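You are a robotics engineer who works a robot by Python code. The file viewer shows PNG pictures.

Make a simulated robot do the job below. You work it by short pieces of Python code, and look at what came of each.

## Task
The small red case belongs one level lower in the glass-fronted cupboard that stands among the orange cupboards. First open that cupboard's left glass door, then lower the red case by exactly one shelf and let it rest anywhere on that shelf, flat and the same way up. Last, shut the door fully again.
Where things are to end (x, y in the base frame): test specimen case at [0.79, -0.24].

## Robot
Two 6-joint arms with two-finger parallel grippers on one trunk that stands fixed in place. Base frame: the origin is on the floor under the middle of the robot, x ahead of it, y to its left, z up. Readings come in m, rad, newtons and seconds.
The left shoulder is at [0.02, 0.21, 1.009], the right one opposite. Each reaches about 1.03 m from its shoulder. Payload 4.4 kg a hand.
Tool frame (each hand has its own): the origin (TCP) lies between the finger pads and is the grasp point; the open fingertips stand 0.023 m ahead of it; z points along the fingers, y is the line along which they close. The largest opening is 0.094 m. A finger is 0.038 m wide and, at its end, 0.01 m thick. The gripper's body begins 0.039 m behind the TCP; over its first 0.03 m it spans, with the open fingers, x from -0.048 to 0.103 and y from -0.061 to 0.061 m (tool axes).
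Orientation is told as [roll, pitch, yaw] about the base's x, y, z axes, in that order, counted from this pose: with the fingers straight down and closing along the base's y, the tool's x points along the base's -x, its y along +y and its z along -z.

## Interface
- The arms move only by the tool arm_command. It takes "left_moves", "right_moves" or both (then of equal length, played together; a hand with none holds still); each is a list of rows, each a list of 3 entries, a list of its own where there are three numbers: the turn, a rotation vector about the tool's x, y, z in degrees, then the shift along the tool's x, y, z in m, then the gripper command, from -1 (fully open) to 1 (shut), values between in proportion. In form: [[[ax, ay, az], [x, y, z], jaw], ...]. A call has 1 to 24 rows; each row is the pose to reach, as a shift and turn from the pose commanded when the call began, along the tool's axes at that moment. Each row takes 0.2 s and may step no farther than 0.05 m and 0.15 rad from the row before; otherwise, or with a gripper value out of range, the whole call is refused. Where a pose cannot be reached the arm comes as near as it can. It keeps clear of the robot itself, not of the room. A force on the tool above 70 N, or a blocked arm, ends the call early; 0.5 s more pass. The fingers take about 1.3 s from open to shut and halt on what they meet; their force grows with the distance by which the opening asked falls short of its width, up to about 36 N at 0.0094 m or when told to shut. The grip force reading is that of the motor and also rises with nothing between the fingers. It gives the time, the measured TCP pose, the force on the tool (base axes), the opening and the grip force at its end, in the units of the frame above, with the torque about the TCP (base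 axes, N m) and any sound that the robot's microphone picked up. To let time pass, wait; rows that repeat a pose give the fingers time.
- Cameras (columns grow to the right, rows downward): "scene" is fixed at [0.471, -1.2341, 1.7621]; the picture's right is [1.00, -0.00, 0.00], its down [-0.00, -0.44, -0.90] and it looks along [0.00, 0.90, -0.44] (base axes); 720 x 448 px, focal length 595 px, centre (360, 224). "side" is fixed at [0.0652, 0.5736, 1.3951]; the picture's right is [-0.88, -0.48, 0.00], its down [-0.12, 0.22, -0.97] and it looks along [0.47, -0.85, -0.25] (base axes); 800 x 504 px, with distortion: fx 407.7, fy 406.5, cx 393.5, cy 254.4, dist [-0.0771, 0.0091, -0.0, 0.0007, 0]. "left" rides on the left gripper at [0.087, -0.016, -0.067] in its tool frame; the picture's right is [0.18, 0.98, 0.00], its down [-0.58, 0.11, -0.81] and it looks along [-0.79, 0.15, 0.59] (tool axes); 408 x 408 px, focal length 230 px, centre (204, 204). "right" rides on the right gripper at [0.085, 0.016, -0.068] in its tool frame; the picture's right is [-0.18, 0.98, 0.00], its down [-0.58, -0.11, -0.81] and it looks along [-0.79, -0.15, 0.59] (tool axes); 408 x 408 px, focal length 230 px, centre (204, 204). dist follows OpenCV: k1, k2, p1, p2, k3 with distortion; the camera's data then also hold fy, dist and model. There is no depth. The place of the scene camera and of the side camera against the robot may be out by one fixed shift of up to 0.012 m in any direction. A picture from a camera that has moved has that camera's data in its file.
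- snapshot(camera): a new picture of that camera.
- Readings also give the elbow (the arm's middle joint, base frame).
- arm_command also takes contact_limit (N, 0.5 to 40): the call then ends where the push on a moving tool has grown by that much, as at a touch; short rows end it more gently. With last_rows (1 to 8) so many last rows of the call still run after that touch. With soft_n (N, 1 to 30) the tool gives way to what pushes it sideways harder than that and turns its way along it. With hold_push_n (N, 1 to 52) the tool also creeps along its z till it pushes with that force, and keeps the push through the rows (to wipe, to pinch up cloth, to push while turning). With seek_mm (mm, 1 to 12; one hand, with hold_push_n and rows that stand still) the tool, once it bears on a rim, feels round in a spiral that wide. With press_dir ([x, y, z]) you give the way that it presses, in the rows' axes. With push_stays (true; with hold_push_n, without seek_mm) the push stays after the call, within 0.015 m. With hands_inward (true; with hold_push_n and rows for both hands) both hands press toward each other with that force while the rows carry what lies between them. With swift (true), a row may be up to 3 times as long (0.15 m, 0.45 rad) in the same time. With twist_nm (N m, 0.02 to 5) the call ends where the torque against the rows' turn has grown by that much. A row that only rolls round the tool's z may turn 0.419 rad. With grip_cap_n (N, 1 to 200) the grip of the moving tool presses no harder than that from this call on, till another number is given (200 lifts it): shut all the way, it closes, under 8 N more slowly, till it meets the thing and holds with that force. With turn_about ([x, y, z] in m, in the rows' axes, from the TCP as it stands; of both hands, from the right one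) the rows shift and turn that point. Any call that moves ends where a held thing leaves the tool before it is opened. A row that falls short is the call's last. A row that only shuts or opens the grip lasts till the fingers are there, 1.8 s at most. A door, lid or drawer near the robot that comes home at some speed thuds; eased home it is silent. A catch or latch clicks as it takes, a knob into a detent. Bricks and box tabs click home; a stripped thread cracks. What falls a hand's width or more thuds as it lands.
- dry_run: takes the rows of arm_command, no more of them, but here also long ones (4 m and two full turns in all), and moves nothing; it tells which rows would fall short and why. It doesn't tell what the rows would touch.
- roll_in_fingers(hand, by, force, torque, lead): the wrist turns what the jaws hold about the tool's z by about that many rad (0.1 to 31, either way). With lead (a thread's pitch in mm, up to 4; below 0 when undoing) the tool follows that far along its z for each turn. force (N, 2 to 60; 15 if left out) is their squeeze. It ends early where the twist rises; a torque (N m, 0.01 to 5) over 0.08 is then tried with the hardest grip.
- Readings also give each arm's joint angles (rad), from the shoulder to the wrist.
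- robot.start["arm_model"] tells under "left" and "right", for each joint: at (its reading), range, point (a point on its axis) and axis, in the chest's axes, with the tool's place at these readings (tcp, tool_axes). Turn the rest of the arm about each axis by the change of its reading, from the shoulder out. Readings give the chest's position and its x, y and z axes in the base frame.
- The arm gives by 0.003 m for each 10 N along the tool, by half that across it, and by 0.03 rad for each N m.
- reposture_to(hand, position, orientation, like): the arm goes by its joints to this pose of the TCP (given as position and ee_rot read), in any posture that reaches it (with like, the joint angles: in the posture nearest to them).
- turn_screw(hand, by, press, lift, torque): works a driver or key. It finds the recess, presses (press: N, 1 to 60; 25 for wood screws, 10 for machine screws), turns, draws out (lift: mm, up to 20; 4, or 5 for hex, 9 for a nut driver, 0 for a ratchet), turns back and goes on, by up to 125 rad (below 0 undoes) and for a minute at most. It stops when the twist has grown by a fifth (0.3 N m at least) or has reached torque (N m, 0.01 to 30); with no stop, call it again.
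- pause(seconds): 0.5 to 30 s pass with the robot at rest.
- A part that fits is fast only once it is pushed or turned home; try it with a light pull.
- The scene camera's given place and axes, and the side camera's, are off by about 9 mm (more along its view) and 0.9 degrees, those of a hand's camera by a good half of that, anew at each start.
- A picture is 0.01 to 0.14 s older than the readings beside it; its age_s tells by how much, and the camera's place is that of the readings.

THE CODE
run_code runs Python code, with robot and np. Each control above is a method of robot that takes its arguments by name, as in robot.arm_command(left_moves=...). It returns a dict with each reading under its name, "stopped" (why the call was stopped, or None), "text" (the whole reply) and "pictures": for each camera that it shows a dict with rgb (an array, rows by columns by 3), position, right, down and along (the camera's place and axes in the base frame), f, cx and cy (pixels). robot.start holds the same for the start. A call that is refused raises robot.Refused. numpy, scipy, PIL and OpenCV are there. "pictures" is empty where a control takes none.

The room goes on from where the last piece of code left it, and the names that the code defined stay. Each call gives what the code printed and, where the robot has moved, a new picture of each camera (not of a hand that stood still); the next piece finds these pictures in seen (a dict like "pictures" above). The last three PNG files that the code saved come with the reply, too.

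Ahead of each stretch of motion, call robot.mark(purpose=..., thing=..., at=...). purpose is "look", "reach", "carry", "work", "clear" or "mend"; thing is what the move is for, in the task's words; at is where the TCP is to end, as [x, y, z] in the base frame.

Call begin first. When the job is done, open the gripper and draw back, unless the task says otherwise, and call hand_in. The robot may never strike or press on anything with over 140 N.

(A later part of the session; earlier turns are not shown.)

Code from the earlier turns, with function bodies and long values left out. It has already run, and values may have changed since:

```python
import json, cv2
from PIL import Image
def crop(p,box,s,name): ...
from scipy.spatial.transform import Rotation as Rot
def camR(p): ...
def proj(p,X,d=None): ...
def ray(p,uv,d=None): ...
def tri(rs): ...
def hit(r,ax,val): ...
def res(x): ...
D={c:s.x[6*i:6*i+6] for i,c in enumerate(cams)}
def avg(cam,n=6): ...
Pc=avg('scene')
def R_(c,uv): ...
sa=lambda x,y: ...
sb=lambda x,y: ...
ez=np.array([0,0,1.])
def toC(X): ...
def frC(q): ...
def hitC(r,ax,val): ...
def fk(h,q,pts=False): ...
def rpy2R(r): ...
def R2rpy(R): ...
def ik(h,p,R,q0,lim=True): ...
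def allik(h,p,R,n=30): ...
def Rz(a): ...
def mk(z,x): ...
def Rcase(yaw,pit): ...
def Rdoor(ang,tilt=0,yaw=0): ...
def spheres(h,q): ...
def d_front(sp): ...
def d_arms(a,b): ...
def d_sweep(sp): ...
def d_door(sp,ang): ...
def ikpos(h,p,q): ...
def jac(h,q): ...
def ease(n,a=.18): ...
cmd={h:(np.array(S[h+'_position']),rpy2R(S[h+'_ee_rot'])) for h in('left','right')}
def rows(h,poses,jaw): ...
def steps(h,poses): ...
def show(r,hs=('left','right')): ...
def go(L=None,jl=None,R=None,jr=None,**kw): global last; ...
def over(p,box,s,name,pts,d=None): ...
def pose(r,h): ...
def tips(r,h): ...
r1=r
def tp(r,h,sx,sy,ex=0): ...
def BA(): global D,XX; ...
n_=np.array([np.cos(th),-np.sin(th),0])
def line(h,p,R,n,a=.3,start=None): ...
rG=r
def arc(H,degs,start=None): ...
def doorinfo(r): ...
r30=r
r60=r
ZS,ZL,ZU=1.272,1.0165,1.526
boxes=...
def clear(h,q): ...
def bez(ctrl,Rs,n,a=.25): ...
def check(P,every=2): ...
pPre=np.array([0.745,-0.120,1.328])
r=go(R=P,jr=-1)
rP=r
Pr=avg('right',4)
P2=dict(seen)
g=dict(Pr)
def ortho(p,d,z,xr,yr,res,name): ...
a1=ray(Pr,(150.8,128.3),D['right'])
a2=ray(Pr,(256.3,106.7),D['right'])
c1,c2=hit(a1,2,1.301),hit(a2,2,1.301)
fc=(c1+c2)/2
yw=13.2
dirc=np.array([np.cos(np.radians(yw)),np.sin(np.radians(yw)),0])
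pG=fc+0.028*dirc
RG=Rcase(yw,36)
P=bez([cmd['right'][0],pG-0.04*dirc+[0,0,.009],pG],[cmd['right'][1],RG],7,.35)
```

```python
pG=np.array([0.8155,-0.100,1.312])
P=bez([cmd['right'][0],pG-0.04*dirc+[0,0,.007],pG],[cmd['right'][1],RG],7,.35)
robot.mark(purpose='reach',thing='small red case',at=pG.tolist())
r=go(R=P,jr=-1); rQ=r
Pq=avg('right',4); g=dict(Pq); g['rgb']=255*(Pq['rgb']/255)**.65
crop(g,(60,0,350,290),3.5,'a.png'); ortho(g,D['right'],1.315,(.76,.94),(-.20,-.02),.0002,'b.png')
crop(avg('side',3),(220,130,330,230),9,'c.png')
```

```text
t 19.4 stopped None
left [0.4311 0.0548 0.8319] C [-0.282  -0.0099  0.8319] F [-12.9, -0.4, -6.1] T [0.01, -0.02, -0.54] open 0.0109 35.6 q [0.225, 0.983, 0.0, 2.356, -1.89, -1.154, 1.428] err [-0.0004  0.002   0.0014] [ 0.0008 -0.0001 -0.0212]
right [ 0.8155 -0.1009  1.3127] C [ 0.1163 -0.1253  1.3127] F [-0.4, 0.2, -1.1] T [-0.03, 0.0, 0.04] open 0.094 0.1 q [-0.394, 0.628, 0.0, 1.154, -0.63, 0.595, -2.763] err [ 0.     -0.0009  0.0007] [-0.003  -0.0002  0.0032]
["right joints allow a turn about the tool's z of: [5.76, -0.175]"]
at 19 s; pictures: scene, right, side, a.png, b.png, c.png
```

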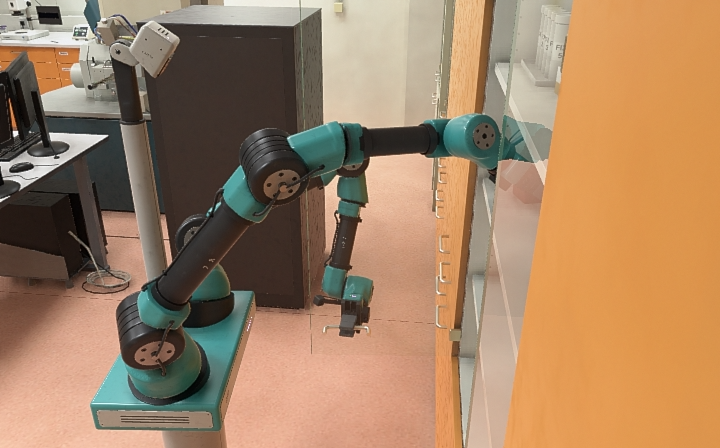

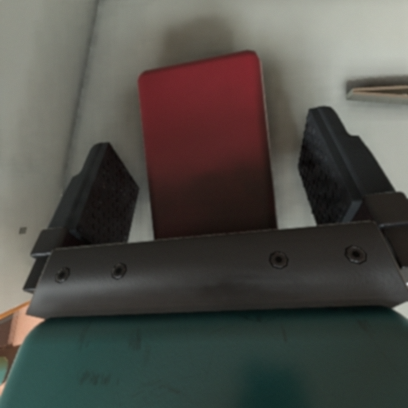

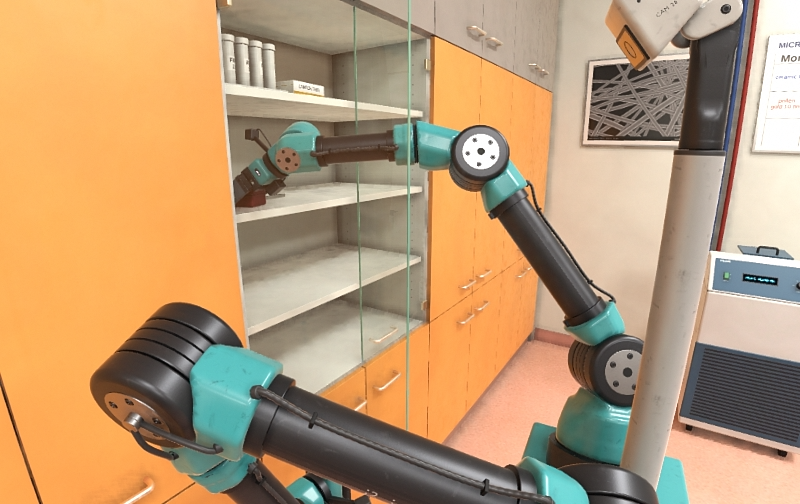

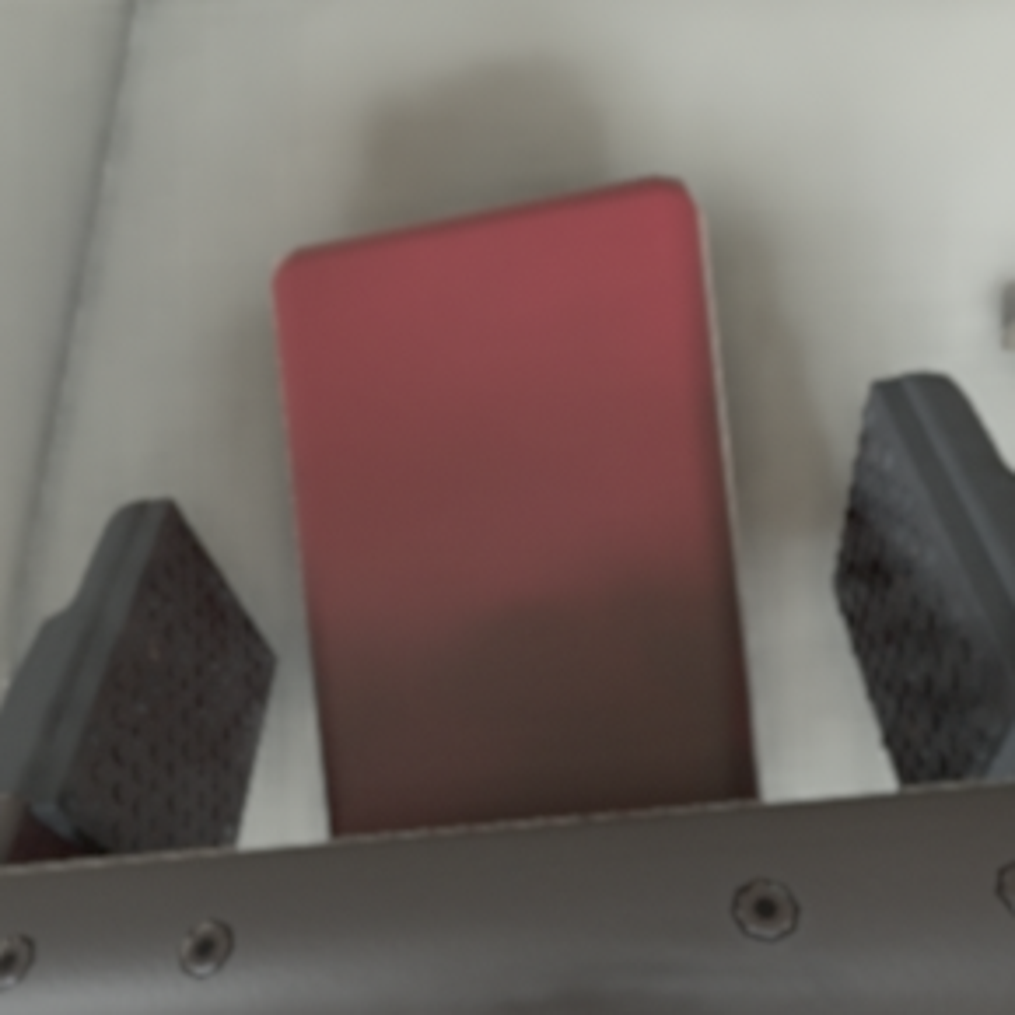

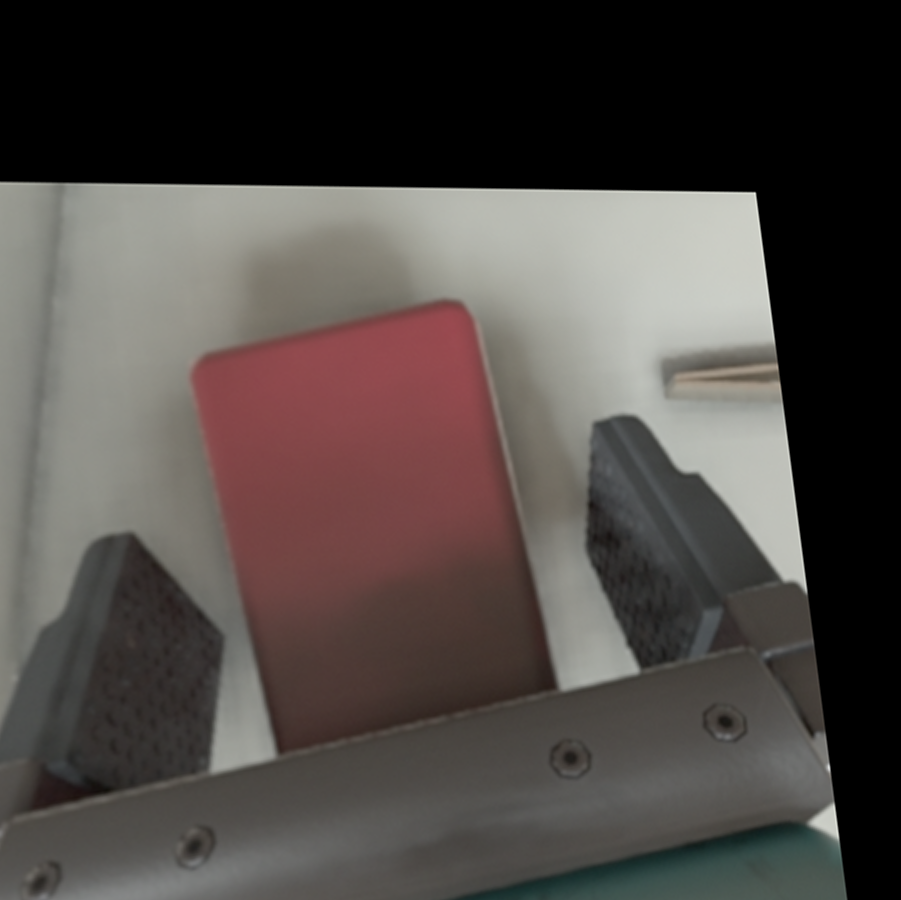

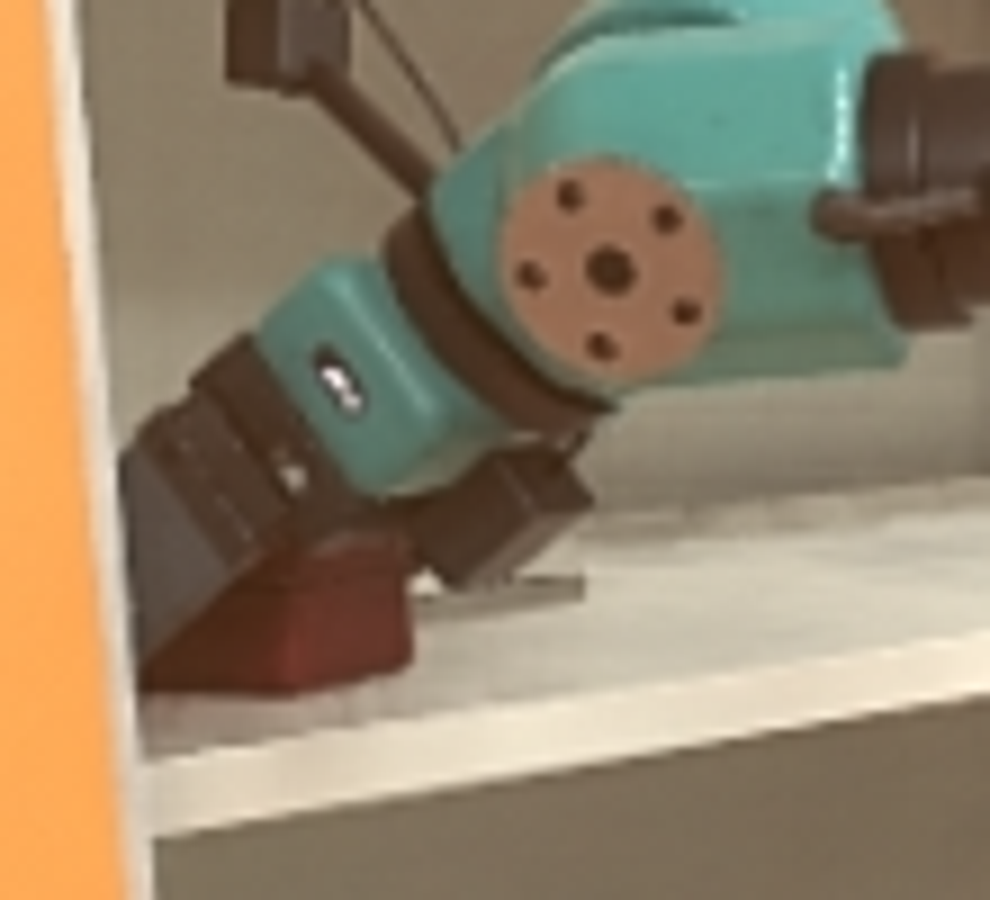

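```python
r=go(R=[cmd['right']],jr=1,grip_cap_n=28); rC=r
pC,RC=pose(r,'right'); cen=np.array([0.8315,-0.096,1.295]); cenT=RC.T@(cen-pC); print(cenT)
cmd['right']=pose(r,'right')
def spline(W,Y,n,a=.15,R0=None):
    from scipy.interpolate import BSpline
    W=np.c_[np.array(W),np.array(Y)];k=min(3,len(W)-1);m=len(W)
    t=np.r_[np.zeros(k),np.linspace(0,1,m-k+1),np.ones(k)];B=BSpline(t,W,k)(np.linspace(0,1,800))
    sL=np.r_[0,np.cumsum(np.linalg.norm(np.diff(B[:,:3],axis=0),axis=1))];print('len',sL[-1]);sL/=sL[-1]
    o=[np.array([np.interp(t,sL,B[:,j]) for j in range(4)]) for t in ease(n,a)]
    return [(x[:3],Rz(np.radians(x[3]))@R0) for x in o]
dy=-19.; RPl=Rz(np.radians(dy))@RC; pPl=np.array([0.79,-0.24,0])-RPl@cenT; pPl[2]=pC[2]-0.255; print(pPl)
up=pC+[0,0,.016]
W=[up-0.003*dirc,up-0.06*dirc+[0,0,.002],up-0.14*dirc+[0,0,.002],[0.612,-0.16,1.325],[0.605,-0.205,1.21],[0.608,-0.222,1.078],[0.68,-0.229,1.076],pPl+[0,0,.016]]
Y=[0,0,-2,-8,-18,dy,dy,dy]
P=[(pC+[0,0,.005],RC),(up-[0,0,.002],RC)]+spline(W,Y,22,R0=RC);check(P,1)
corn=np.array([RC.T@(cen+sx*.045*dirc+sy*.031*np.cross(ez,dirc)+sz*.023*ez-pC) for sx in(-1,1) for sy in(-1,1) for sz in(-1,0,1)])
for p,R in P:
    c=toC(p+corn@R.T);print([round(float(np.linalg.norm(np.maximum(0,np.maximum(np.array(lo)-c,c-np.array(hi))),axis=1).min()),3) for lo,hi in boxes.values()],end=' ')
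```

```text
t 21.0 stopped None
left [0.4311 0.0548 0.8319] C [-0.282  -0.0099  0.8319] F [-12.0, -1.4, -7.9] T [0.0, -0.08, -0.58] open 0.0109 35.8 q [0.225, 0.983, 0.0, 2.356, -1.89, -1.154, 1.428] err [-0.0004  0.002   0.0014] [ 0.0008 -0.0001 -0.0212]
right [ 0.8159 -0.1008  1.313 ] C [ 0.1167 -0.1252  1.313 ] F [0.3, 0.3, 0.2] T [0.02, 0.03, 0.0] open 0.0599 25.1 q [-0.394, 0.628, 0.0, 1.152, -0.628, 0.595, -2.763] err [ 0.0004 -0.0008  0.001 ] [-0.003  -0.0002  0.0012]
["right joints allow a turn about the tool's z of: [5.76, -0.175]"]
[-0.005  -0.0011  0.0238]
[ 0.7737 -0.2395  1.058 ]
len 0.5850990562468193
[ 0.8159 -0.1008  1.318 ] [-0.6181  0.6102 -2.7766] 0.0 {'shelfU': (0.039, 6), 'shelf': (0.017, 7), 'shelfL': (0.272, 7), 'wallL': (0.042, 7), 'doorR': (0.173, 3), 'door': 0.039}
[ 0.8159 -0.1008  1.327 ] [-0.6003  0.6365 -2.7974] 0.0 {'shelfU': (0.03, 6), 'shelf': (0.026, 7), 'shelfL': (0.281, 7), 'wallL': (0.042, 7), 'doorR': (0.173, 3), 'door': 0.038}
[ 0.8042 -0.1035  1.3293] [-0.621   0.62   -2.7711] 0.0 {'shelfU': (0.028, 6), 'shelf': (0.028, 7), 'shelfL': (0.284, 7), 'wallL': (0.045, 7), 'doorR': (0.171, 3), 'door': 0.042}
[ 0.7867 -0.1077  1.3298] [-0.6589  0.5914 -2.7242] 0.0 {'shelfU': (0.027, 6), 'shelf': (0.029, 7), 'shelfL': (0.284, 7), 'wallL': (0.051, 7), 'doorR': (0.168, 3), 'door': 0.049}
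[ 0.7604 -0.1139  1.3304] [-0.7198  0.5568 -2.6497] 0.0 {'shelfU': (0.027, 6), 'shelf': (0.029, 7), 'shelfL': (0.285, 7), 'wallL': (0.06, 7), 'doorR': (0.165, 5), 'door': 0.058}
[ 0.7314 -0.121   1.3307] [-0.7936  0.529  -2.5598] 0.0 {'shelfU': (0.026, 6), 'shelf': (0.03, 7), 'shelfL': (0.285, 7), 'wallL': (0.07, 7), 'doorR': (0.162, 5), 'door': 0.068}
[ 0.7026 -0.1285  1.3304] [-0.875   0.5115 -2.4604] 0.0 {'shelfU': (0.034, 6), 'shelf': (0.03, 7), 'shelfL': (0.285, 7), 'wallL': (0.081, 7), 'doorR': (0.163, 5), 'door': 0.079}
[ 0.674  -0.137   1.3294] [-0.9625  0.5049 -2.3521] 0.0 {'shelfU': (0.052, 6), 'shelf': (0.041, 7), 'shelfL': (0.286, 7), 'wallL': (0.093, 7), 'doorR': (0.162, 5), 'door': 0.089}
[ 0.6465 -0.1475  1.3251] [-1.0628  0.5056 -2.227 ] 0.0 {'shelfU': (0.075, 6), 'shelf': (0.062, 7), 'shelfL': (0.286, 7), 'wallL': (0.111, 7), 'doorR': (0.156, 5), 'door': 0.101}
[ 0.6247 -0.1606  1.3105] [-1.1977  0.5007 -2.065 ] 0.0 {'shelfU': (0.101, 6), 'shelf': (0.071, 7), 'shelfL': (0.277, 7), 'wallL': (0.132, 7), 'doorR': (0.148, 7), 'door': 0.116}
[ 0.6139 -0.1735  1.2861] [-1.3581  0.4847 -1.8854] 0.0 {'shelfU': (0.124, 6), 'shelf': (0.072, 7), 'shelfL': (0.258, 7), 'wallL': (0.148, 7), 'doorR': (0.136, 7), 'door': 0.132}
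[ 0.6093 -0.1845  1.2588] [-1.5258  0.4682 -1.7081] 0.0 {'shelfU': (0.146, 6), 'shelf': (0.076, 7), 'shelfL': (0.235, 7), 'wallL': (0.16, 7), 'doorR': (0.126, 7), 'door': 0.146}
[ 0.6073 -0.1939  1.2306] [-1.6981  0.4562 -1.5341] 0.0 {'shelfU': (0.168, 6), 'shelf': (0.081, 7), 'shelfL': (0.211, 7), 'wallL': (0.17, 7), 'doorR': (0.118, 7), 'door': 0.155}
[ 0.6066 -0.2016  1.2018] [-1.8727  0.4502 -1.365 ] 0.0 {'shelfU': (0.192, 6), 'shelf': (0.093, 7), 'shelfL': (0.187, 7), 'wallL': (0.177, 7), 'doorR': (0.111, 7), 'door': 0.161}
[ 0.6068 -0.2079  1.1727] [-2.0457  0.451  -1.2042] 0.0 {'shelfU': (0.216, 6), 'shelf': (0.097, 6), 'shelfL': (0.163, 7), 'wallL': (0.183, 7), 'doorR': (0.105, 7), 'door': 0.165}
[ 0.6093 -0.2133  1.1435] [-2.2085  0.4595 -1.0582] 0.0 {'shelfU': (0.241, 6), 'shelf': (0.092, 6), 'shelfL': (0.14, 7), 'wallL': (0.187, 7), 'doorR': (0.1, 7), 'door': 0.169}
[ 0.6165 -0.2181  1.115 ] [-2.349   0.4728 -0.9375] 0.0 {'shelfU': (0.264, 6), 'shelf': (0.085, 6), 'shelfL': (0.116, 7), 'wallL': (0.189, 7), 'doorR': (0.092, 7), 'door': 0.173}
[ 0.6338 -0.2227  1.0917] [-2.4398  0.4795 -0.866 ] 0.0 {'shelfU': (0.28, 6), 'shelf': (0.074, 6), 'shelfL': (0.088, 7), 'wallL': (0.189, 7), 'doorR': (0.082, 7), 'door': 0.177}
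[ 0.6611 -0.2267  1.0809] [-2.4539  0.4656 -0.8649] 0.0 {'shelfU': (0.283, 6), 'shelf': (0.055, 6), 'shelfL': (0.06, 7), 'wallL': (0.188, 5), 'doorR': (0.075, 7), 'door': 0.18}
[ 0.6904 -0.2302  1.077 ] [-2.4281  0.4419 -0.8993] 0.0 {'shelfU': (0.282, 6), 'shelf': (0.037, 6), 'shelfL': (0.037, 7), 'wallL': (0.186, 5), 'doorR': (0.071, 5), 'door': 0.183}
[ 0.72   -0.2335  1.0754] [-2.3832  0.4157 -0.951 ] 0.0 {'shelfU': (0.282, 6), 'shelf': (0.028, 6), 'shelfL': (0.03, 7), 'wallL': (0.186, 5), 'doorR': (0.07, 5), 'door': 0.185}
[ 0.7468 -0.2365  1.0746] [-2.3291  0.3919 -1.0102] 0.0 {'shelfU': (0.282, 6), 'shelf': (0.028, 6), 'shelfL': (0.029, 7), 'wallL': (0.186, 5), 'doorR': (0.07, 5), 'door': 0.187}
[ 0.7648 -0.2385  1.0742] [-2.2859  0.3767 -1.0565] 0.0 {'shelfU': (0.283, 6), 'shelf': (0.029, 6), 'shelfL': (0.029, 7), 'wallL': (0.186, 5), 'doorR': (0.069, 5), 'door': 0.188}
[ 0.7737 -0.2395  1.074 ] [-2.2619  0.3693 -1.0818] 0.0 {'shelfU': (0.282, 1), 'shelf': (0.029, 6), 'shelfL': (0.028, 7), 'wallL': (0.186, 5), 'doorR': (0.07, 5), 'door': 0.189}
(np.float64(0.029810086958430952), 0.0499362938098588) every row is in reach
[0.183, 0.005, 0.26, 0.055, 0.248] [0.174, 0.014, 0.27, 0.055, 0.248] [0.172, 0.016, 0.272, 0.059, 0.241] [0.171, 0.017, 0.272, 0.065, 0.231] [0.171, 0.017, 0.273, 0.074, 0.218] [0.17, 0.018, 0.273, 0.084, 0.207] [0.171, 0.017, 0.273, 0.096, 0.198] [0.172, 0.016, 0.272, 0.108, 0.192] [0.176, 0.017, 0.268, 0.123, 0.189] [0.193, 0.033, 0.255, 0.142, 0.176] [0.219, 0.043, 0.233, 0.159, 0.16] [0.247, 0.047, 0.207, 0.173, 0.147] [0.275, 0.052, 0.18, 0.184, 0.136] [0.303, 0.067, 0.153, 0.194, 0.127] [0.332, 0.089, 0.125, 0.201, 0.119] [0.361, 0.114, 0.098, 0.206, 0.113] [0.388, 0.138, 0.07, 0.21, 0.107] [0.41, 0.157, 0.04, 0.213, 0.103] [0.42, 0.166, 0.023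, 0.214, 0.103] [0.424, 0.17, 0.02, 0.215, 0.106] [0.426, 0.172, 0.018, 0.215, 0.101] [0.426, 0.172, 0.017, 0.215, 0.102] [0.427, 0.173, 0.017, 0.215, 0.105] [0.427, 0.173, 0.016, 0.215, 0.108]
at 21 s; pictures: scene, right, side
```

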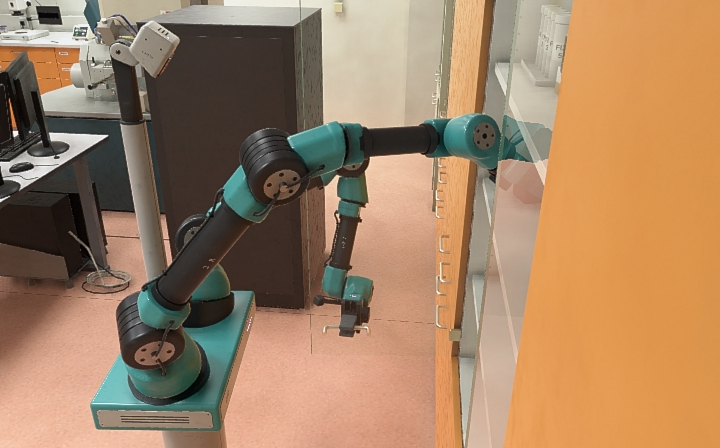

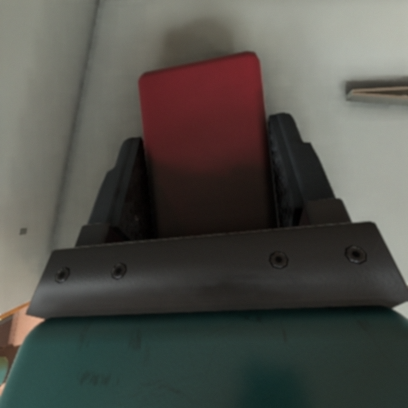

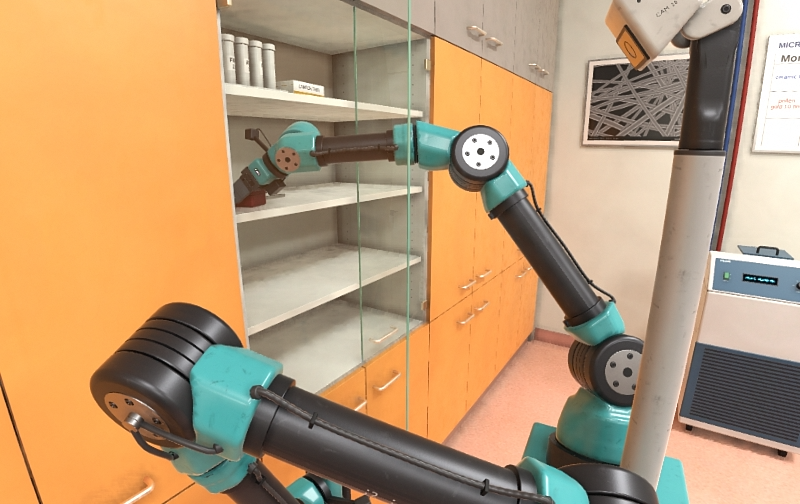

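```python
robot.mark(purpose='carry',thing='small red case',at=pPl.tolist())
r=go(R=P,jr=1)
crop(avg('side',3),(230,200,400,330),6,'a.png')
```

```text
t 26.3 stopped None
left [0.4311 0.055  0.8319] C [-0.2821 -0.0097  0.8319] F [-12.6, -0.1, -6.9] T [0.06, -0.04, -0.47] open 0.0109 36.5 q [0.227, 0.983, 0.0, 2.358, -1.888, -1.154, 1.426] err [-0.0004  0.0022  0.0014] [ 0.0008 -0.0001 -0.0192]
right [ 0.7731 -0.2393  1.0773] C [ 0.0884 -0.2673  1.0773] F [-0.5, -0.8, -0.9] T [0.05, 0.03, 0.01] open 0.0599 24.8 q [-0.002, 0.571, 0.0, 1.817, -2.255, 0.37, -1.086] err [-0.0006  0.0002  0.0033] [ 0.0009 -0.0031 -0.005 ]
["right joints allow a turn about the tool's z of: [4.014, -1.92]"]
at 26 s; pictures: scene, right, side, a.png
```

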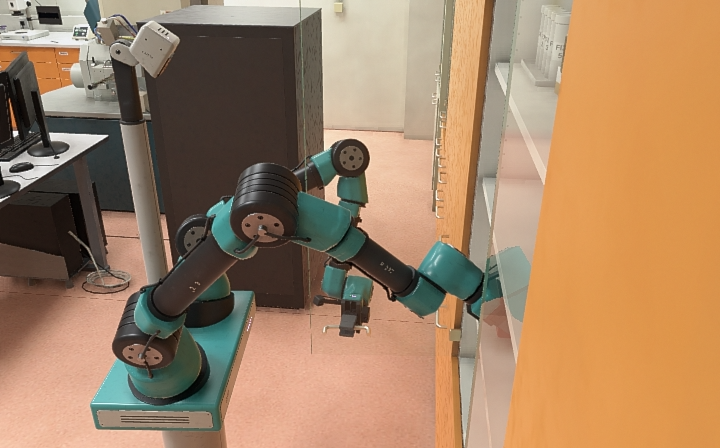

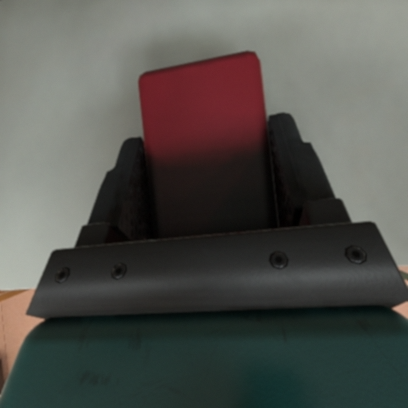

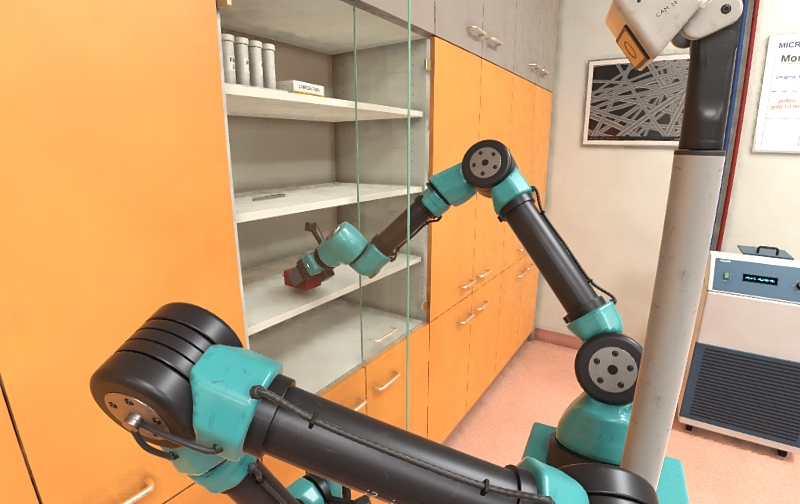

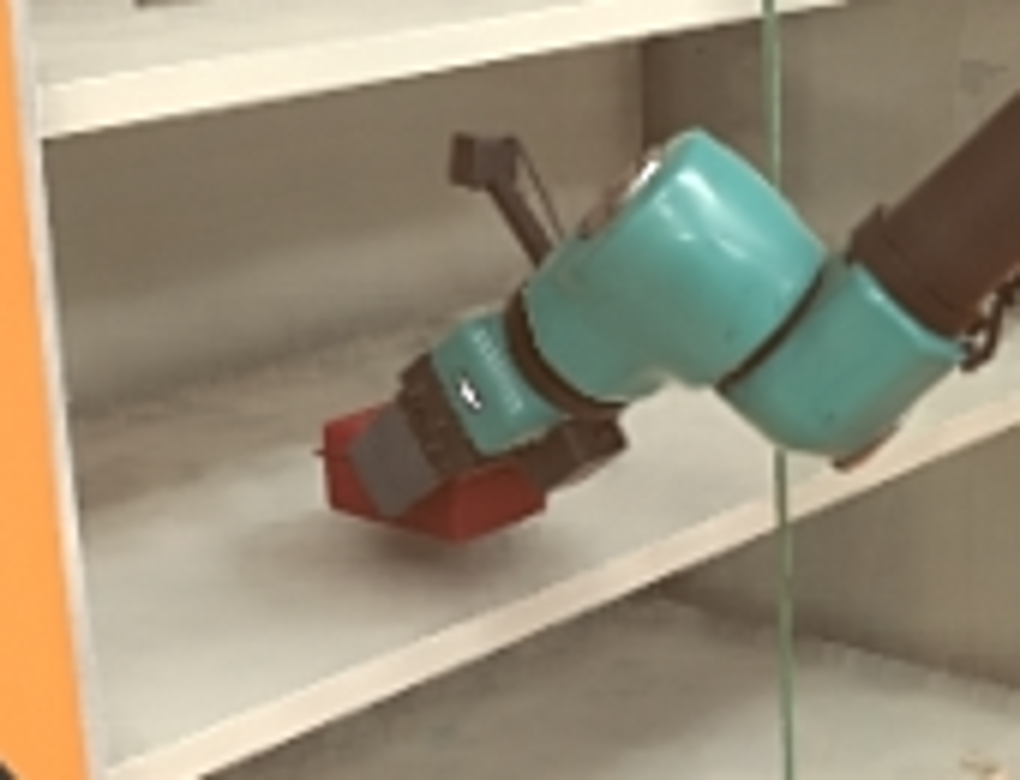

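```python
cmd['right']=pose(r,'right'); p0=cmd['right'][0]
zs=[1.0725,1.068,1.064,1.0615,1.0595,1.058,1.0565,1.055,1.0535,1.052,1.0505]
P=[(np.array([pPl[0],pPl[1],z]),RPl) for z in zs]
r=go(R=P,jr=1,contact_limit=3)
crop(avg('side',3),(260,230,360,310),10,'a.png')
```

```text
t 28.1 stopped stopped in row 7 (right hand): the force on the tool changed by as much as was asked; the commanded pose now lies on the row's line, as far along as the tool got
left [0.4306 0.0542 0.8332] C [-0.2825 -0.0106  0.8332] F [-1.1, -0.5, 0.5] T [0.03, 0.07, -0.08] open 0.0109 36.1 q [0.227, 0.983, 0.0, 2.358, -1.888, -1.154, 1.428] err [-0.0009  0.0014  0.0027] [ 0.0008 -0.0001 -0.0192]
right [ 0.773  -0.2384  1.0582] C [ 0.0882 -0.2665  1.0582] F [0.2, -0.2, 0.0] T [-0.02, 0.08, 0.0] open 0.0599 24.7 q [0.017, 0.593, 0.0, 1.82, -2.335, 0.379, -1.014] err [-0.0007  0.0011  0.0077] [ 0.0005 -0.0011 -0.0028]
["right joints allow a turn about the tool's z of: [4.014, -1.92]", "stopped in row 7 (right hand): the force on the tool changed by as much as was asked; the commanded pose now lies on the row's line, as far along as the tool got"]
at 28 s; pictures: scene, right, side, a.png
```

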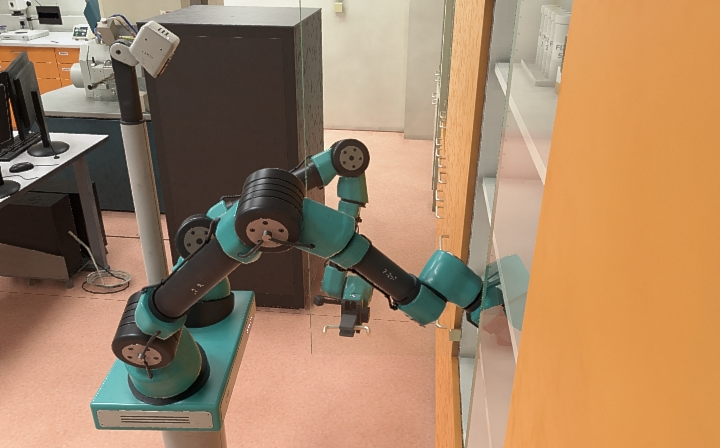

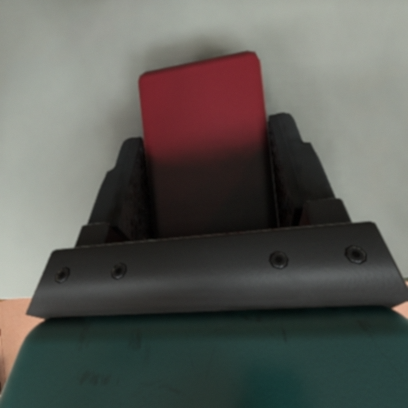

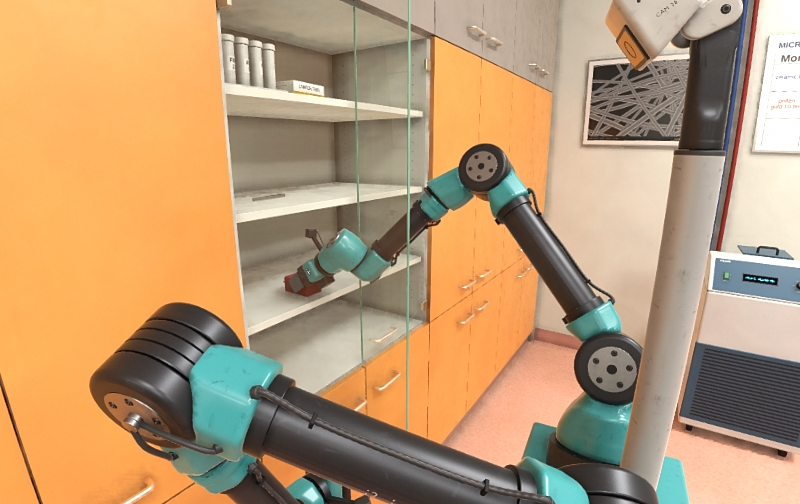

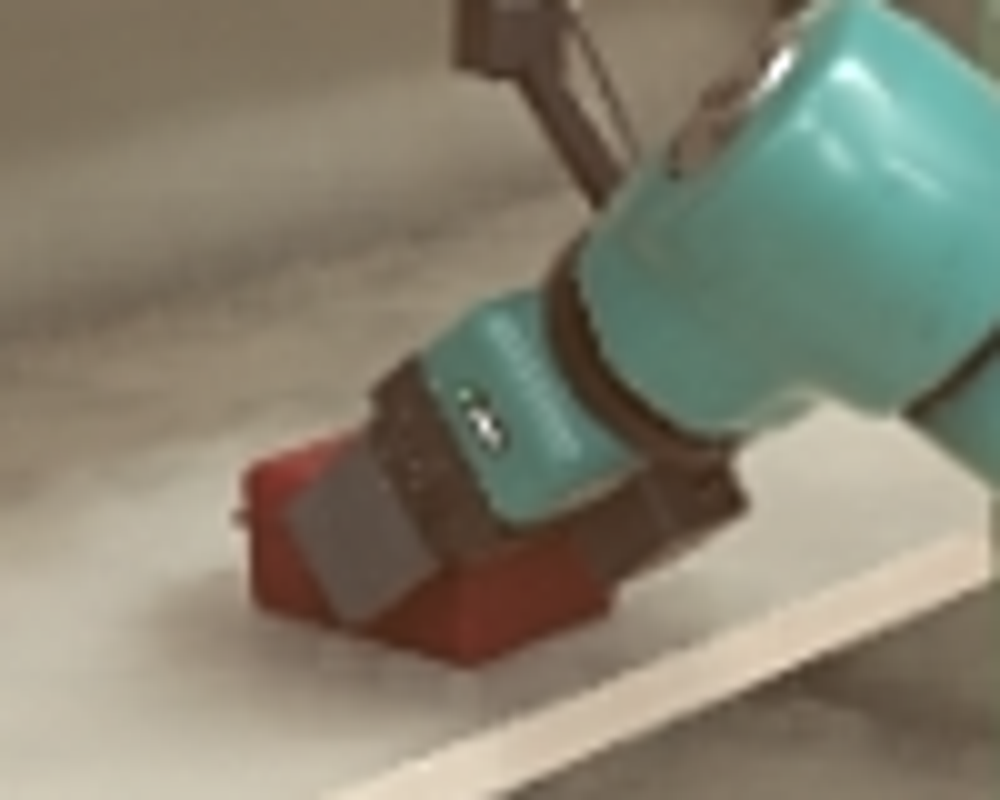

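```python
cmd['right']=pose(r,'right'); p0,R0=cmd['right']; print('case centre',p0+R0@cenT)
pEnd=np.array([0.525,-0.45,1.14])
robot.mark(purpose='clear',thing='small red case',at=pEnd.tolist())
r=go(R=[cmd['right']],jr=-1)
W=[p0,p0-.07*n_+[0,0,.012],p0-.17*n_+[0,0,.02],[0.55,-0.30,1.11],pEnd]
P=spline(W,[0,0,0,-5,-12],15,a=.25,R0=R0);check(P)
q=np.array(r['right_joint angles'])
for p,R in P:q,e=ik('right',p,R,q)
sp=spheres('right',q);print(d_sweep(sp),[d_arms(sp,spheres('left',x['left_joint angles'])) for x in(r1,rG,r30,r60)])
```

```text
case centre [ 0.7893 -0.239   1.0402]
t 28.9 stopped None
left [0.4305 0.0541 0.8332] C [-0.2826 -0.0107  0.8332] F [-0.2, 0.4, -0.2] T [-0.04, -0.01, -0.02] open 0.0109 35.6 q [0.227, 0.983, 0.0, 2.358, -1.888, -1.154, 1.426] err [-0.001   0.0013  0.0027] [ 0.0008 -0.0001 -0.0192]
right [ 0.773  -0.2384  1.0581] C [ 0.0882 -0.2665  1.0581] F [0.8, -0.2, 0.8] T [-0.01, 0.04, -0.01] open 0.0937 0.0 q [0.017, 0.593, 0.0, 1.82, -2.335, 0.379, -1.012] err [ 0.      0.     -0.0001] [0. 0. 0.]
["right joints allow a turn about the tool's z of: [4.014, -1.92]"]
len 0.40216962941028933
[ 0.7639 -0.2375  1.0597] [-2.3509  0.3892 -0.9937] 0.0 {'shelfU': (0.287, 1), 'shelf': (0.043, 6), 'shelfL': (0.014, 7), 'wallL': (0.185, 5), 'doorR': (0.071, 5), 'door': 0.187}
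[ 0.7199 -0.2334  1.0666] [-2.4184  0.426  -0.9162] 0.0 {'shelfU': (0.291, 6), 'shelf': (0.037, 6), 'shelfL': (0.021, 7), 'wallL': (0.186, 5), 'doorR': (0.071, 5), 'door': 0.184}
[ 0.6553 -0.233   1.0761] [-2.4838  0.4756 -0.8365] 0.0 {'shelfU': (0.289, 6), 'shelf': (0.062, 6), 'shelfL': (0.061, 7), 'wallL': (0.196, 5), 'doorR': (0.068, 7), 'door': 0.186}
[ 0.5962 -0.2548  1.0899] [-2.5173  0.4914 -0.8031] 0.0 {'shelfU': (0.293, 6), 'shelf': (0.107, 6), 'shelfL': (0.114, 7), 'wallL': (0.231, 7), 'doorR': (0.077, 7), 'door': 0.207}
[ 0.5609 -0.3063  1.1072] [-2.5519  0.4372 -0.8069] 0.0 {'shelfU': (0.292, 6), 'shelf': (0.133, 6), 'shelfL': (0.145, 7), 'wallL': (0.293, 7), 'doorR': (0.099, 7), 'door': 0.253}
[ 0.5417 -0.3669  1.1223] [-2.622   0.3435 -0.793 ] 0.0 {'shelfU': (0.286, 6), 'shelf': (0.146, 6), 'shelfL': (0.163, 7), 'wallL': (0.358, 7), 'doorR': (0.104, 7), 'door': 0.307}
[ 0.5296 -0.4237  1.1346] [-2.7356  0.2409 -0.7293] 0.0 {'shelfU': (0.28, 6), 'shelf': (0.153, 6), 'shelfL': (0.173, 7), 'wallL': (0.416, 5), 'doorR': (0.103, 7), 'door': 0.335}
[ 0.525 -0.45   1.14 ] [-2.8193  0.1882 -0.6662] 0.0 {'shelfU': (0.277, 6), 'shelf': (0.155, 6), 'shelfL': (0.176, 7), 'wallL': (0.441, 5), 'doorR': (0.104, 7), 'door': 0.335}
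(np.float64(0.03269469372418303), 0.026856445654499028) every row is in reach
0.05616314708131814 [np.float64(0.15180173155570587), np.float64(0.15179589944419522), np.float64(0.23288462451311326), np.float64(0.3092103289955626)]
at 29 s; pictures: scene, right, side
```

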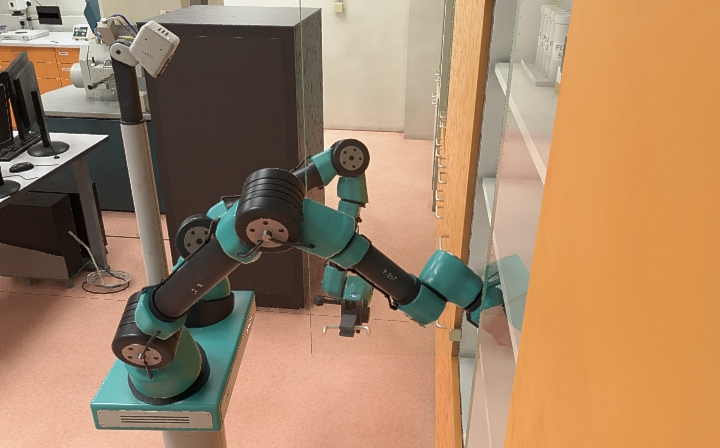

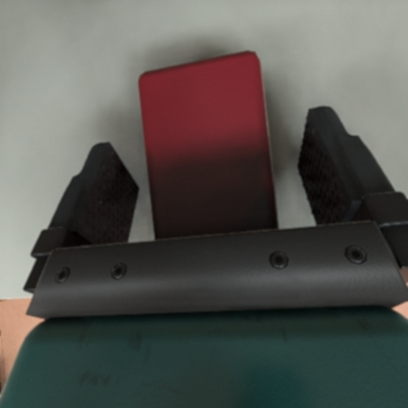

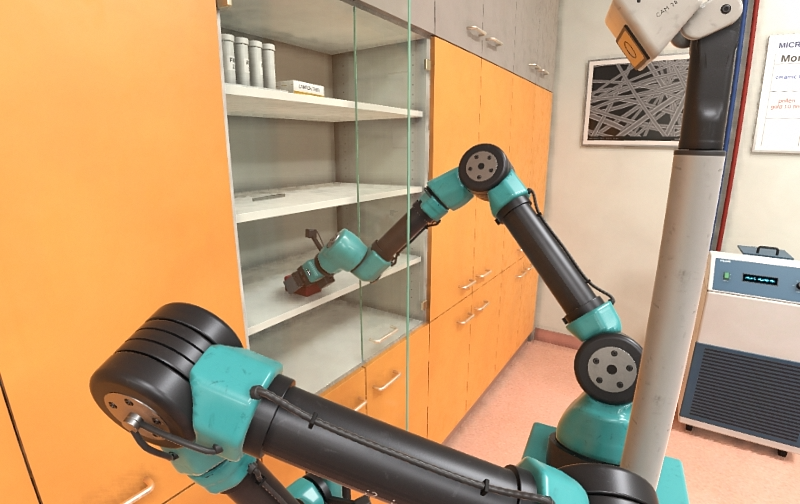

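```python
pEnd=np.array([0.52,-0.46,1.15])
W=[p0,p0-.07*n_+[0,0,.012],p0-.17*n_+[0,0,.02],[0.55,-0.30,1.115],pEnd]
P=spline(W,[0,0,0,-9,-21],15,a=.25,R0=R0)
q=np.array(r['right_joint angles'])
for p,R in P:q,e=ik('right',p,R,q)
sp=spheres('right',q);print(q,e,d_sweep(sp),[d_arms(sp,spheres('left',x['left_joint angles'])) for x in(r1,rG,r30,r60)])
assert e<1e-3 and d_sweep(sp)>.04
robot.mark(purpose='clear',thing='small red case',at=pEnd.tolist())
r=go(R=P,jr=-1)
cc=[p0+R0@c for c in corn]
over(avg('side',3),(260,240,360,320),10,'a.png',cc,D['side'])
```

```text
len 0.415169448939684
[ 0.3651 -0.0022  0.      2.2869 -2.3446  0.3614 -0.9877] 1.1092353378889745e-11 0.06458453068351278 [np.float64(0.15571361247640747), np.float64(0.15611076436746427), np.float64(0.22338912782381581), np.float64(0.3092094332476542)]
t 32.4 stopped None
left [0.4305 0.0541 0.8332] C [-0.2826 -0.0107  0.8332] F [0.3, -1.0, 0.6] T [0.02, 0.07, -0.04] open 0.0109 35.8 q [0.227, 0.983, 0.0, 2.358, -1.888, -1.154, 1.426] err [-0.001   0.0013  0.0027] [ 0.0008 -0.0001 -0.0192]
right [ 0.5216 -0.4611  1.1487] C [-0.139  -0.5138  1.1487] F [0.2, 0.0, 0.6] T [-0.02, -0.01, 0.0] open 0.0937 0.1 q [0.372, 0.002, 0.0, 2.281, -2.361, 0.349, -0.979] err [ 0.0016 -0.0011 -0.0013] [0.0029 0.0019 0.0069]
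["right joints allow a turn about the tool's z of: [4.014, -1.92]"]
at 32 s; pictures: scene, right, side, a.png
```

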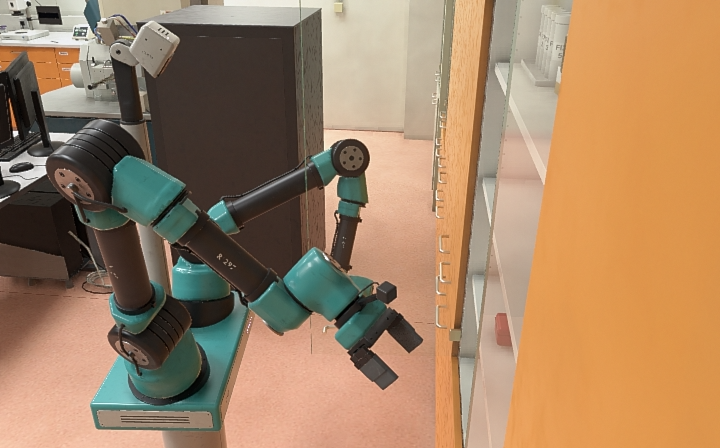

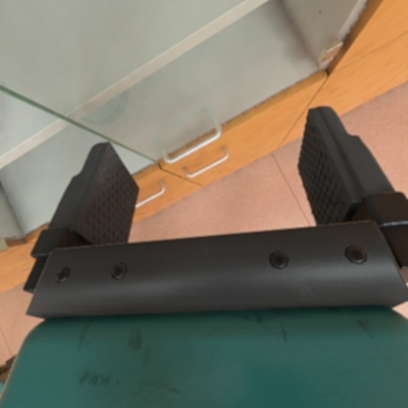

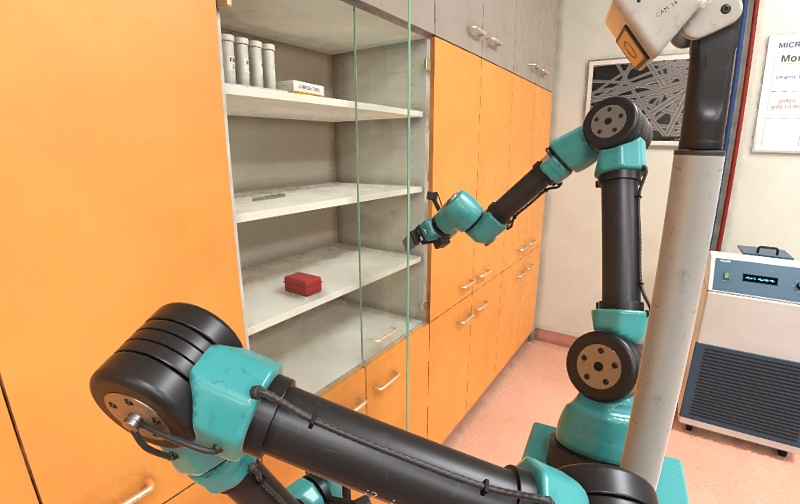

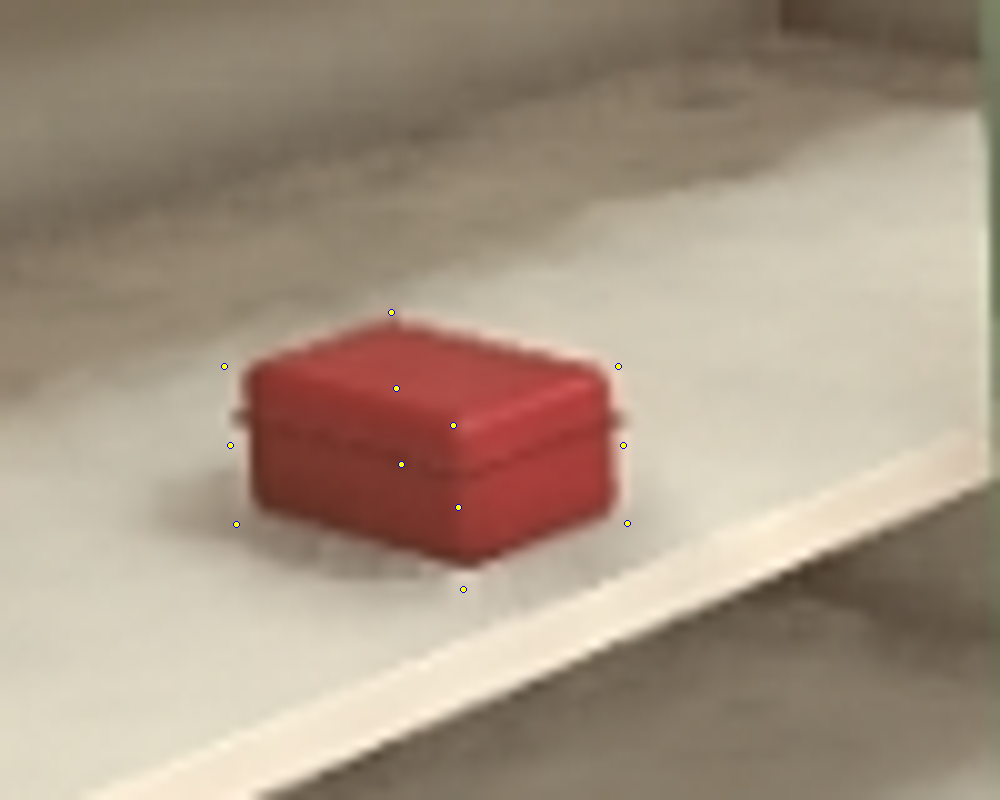

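```python
pa,Ra=pose(rG,'left'); pb,Rb=pose(r,'left')
ang=-Rot.from_matrix(Rb@Ra.T).as_rotvec()[2]; Q=Rz(-ang)[:2,:2]
H=np.r_[np.linalg.solve(np.eye(2)-Q,pb[:2]-Q@pa[:2]),pb[2]];print(np.degrees(ang),H,[np.linalg.norm((np.array(x['left_position'])-H)[:2]) for x in(rG,r30,r60,r)])
Hg=H; cmd['left']=(pb,Rb); A0=np.degrees(ang)
def dpose(a):
    p,R=arc(H,[a-A0],(pb,Rb))[0]; p=p.copy(); p[2]=pa[2]+(pb[2]-pa[2])*max(a,0)/A0; return p,R
P=[dpose(A0+(3-A0)*t) for t in ease(22,.25)];print(steps('left',P))
robot.mark(purpose='work',thing='left glass door (shut it)',at=pa.tolist())
r=go(P,1);doorinfo(r)
```

```text
86.05821666518192 [0.7128 0.0172 0.8332] [np.float64(0.2847120757235881), np.float64(0.283128642114005), np.float64(0.2845983847939394), np.float64(0.28471207572358825)]
(np.float64(0.0228656694657922), 0.08033265928496114)
t 37.1 stopped None
left [ 0.6418 -0.2604  0.8321] C [-0.0401 -0.3018  0.8321] F [-0.8, 1.4, 7.5] T [0.11, 0.07, 0.49] open 0.0109 36.2 q [-0.75, 1.381, 0.0, 1.52, 0.527, -1.271, 1.112] err [-0.0003 -0.0018  0.0003] [0.0005 0.0019 0.0174]
right [ 0.5228 -0.4607  1.1492] C [-0.1379 -0.5133  1.1492] F [-0.7, -0.6, -0.2] T [0.0, -0.02, -0.01] open 0.0937 0.0 q [0.37, 0.003, 0.0, 2.279, -2.358, 0.351, -0.981] err [ 0.0028 -0.0007 -0.0008] [0.0019 0.0024 0.0053]
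["left joints allow a turn about the tool's z of: [4.014, -1.745]"]
radius 0.2865463329267825 0.2847120757235881 ang 2.961587961752215 Frad -1.1580730971622946 Ftan(open+) 1.121992291252008
at 37 s; pictures: scene, left, side
```

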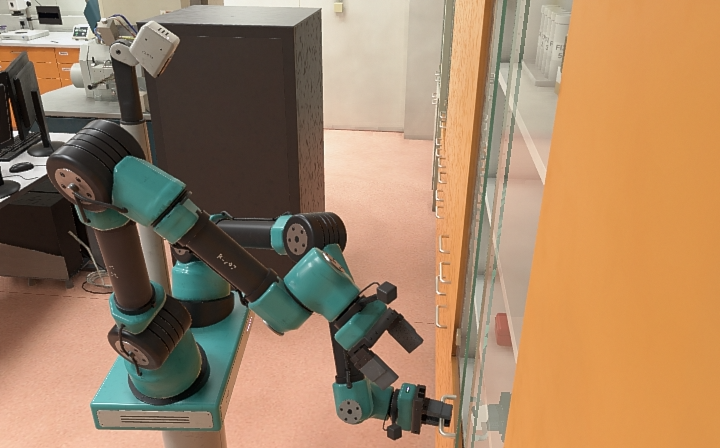

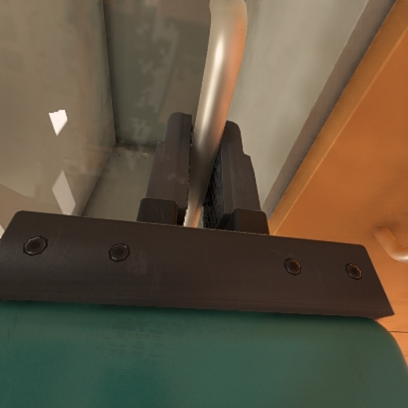

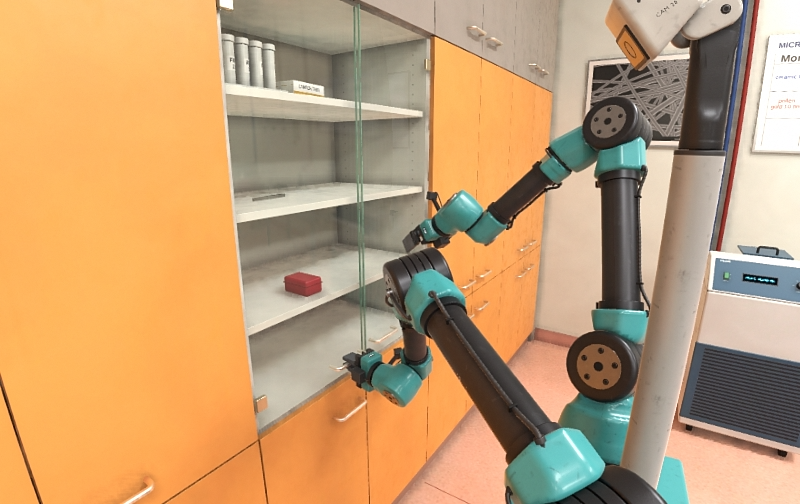

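```python
P=[dpose(a) for a in(2.3,1.6,1.0,.6,.3,0,-.25,-.5,-.75,-1.0)]
P=[(p+[0,0,.0005],R) for p,R in P]
r=go(P,1,contact_limit=7);doorinfo(r)
Pn=avg('scene',3)
im=np.hstack([Pc['rgb'][0:300,460:540],Pn['rgb'][0:300,460:540]]).astype(np.uint8);Image.fromarray(im).resize((640,1200),Image.BICUBIC).save('a.png')
```

```text
t 39.1 stopped stopped in row 7 (left hand): the force on the tool changed by as much as was asked; the commanded pose now lies on the row's line, as far along as the tool got
left [ 0.656  -0.2633  0.8326] C [-0.0257 -0.3032  0.8326] F [-0.1, -3.4, 0.2] T [-0.06, -0.14, -0.12] open 0.0109 35.4 q [-0.747, 1.398, 0.0, 1.457, 0.574, -1.25, 1.073] err [-0.0055 -0.0005  0.0004] [ 0.0002  0.001  -0.0085]
right [ 0.5228 -0.4609  1.1492] C [-0.1379 -0.5135  1.1492] F [-1.0, 1.0, -0.5] T [0.04, 0.0, 0.04] open 0.0937 0.0 q [0.37, 0.003, 0.0, 2.279, -2.358, 0.351, -0.981] err [ 0.0028 -0.0009 -0.0008] [0.0029 0.0019 0.0069]
["left joints allow a turn about the tool's z of: [4.014, -1.92]", 'heard: click', "stopped in row 7 (left hand): the force on the tool changed by as much as was asked; the commanded pose now lies on the row's line, as far along as the tool got"]
radius 0.28620314852159223 0.2847120757235881 ang 0.06241658952823457 Frad 3.3521920981818565 Ftan(open+) -0.5768952564262629
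at 39 s; pictures: scene, left, side, a.png
```

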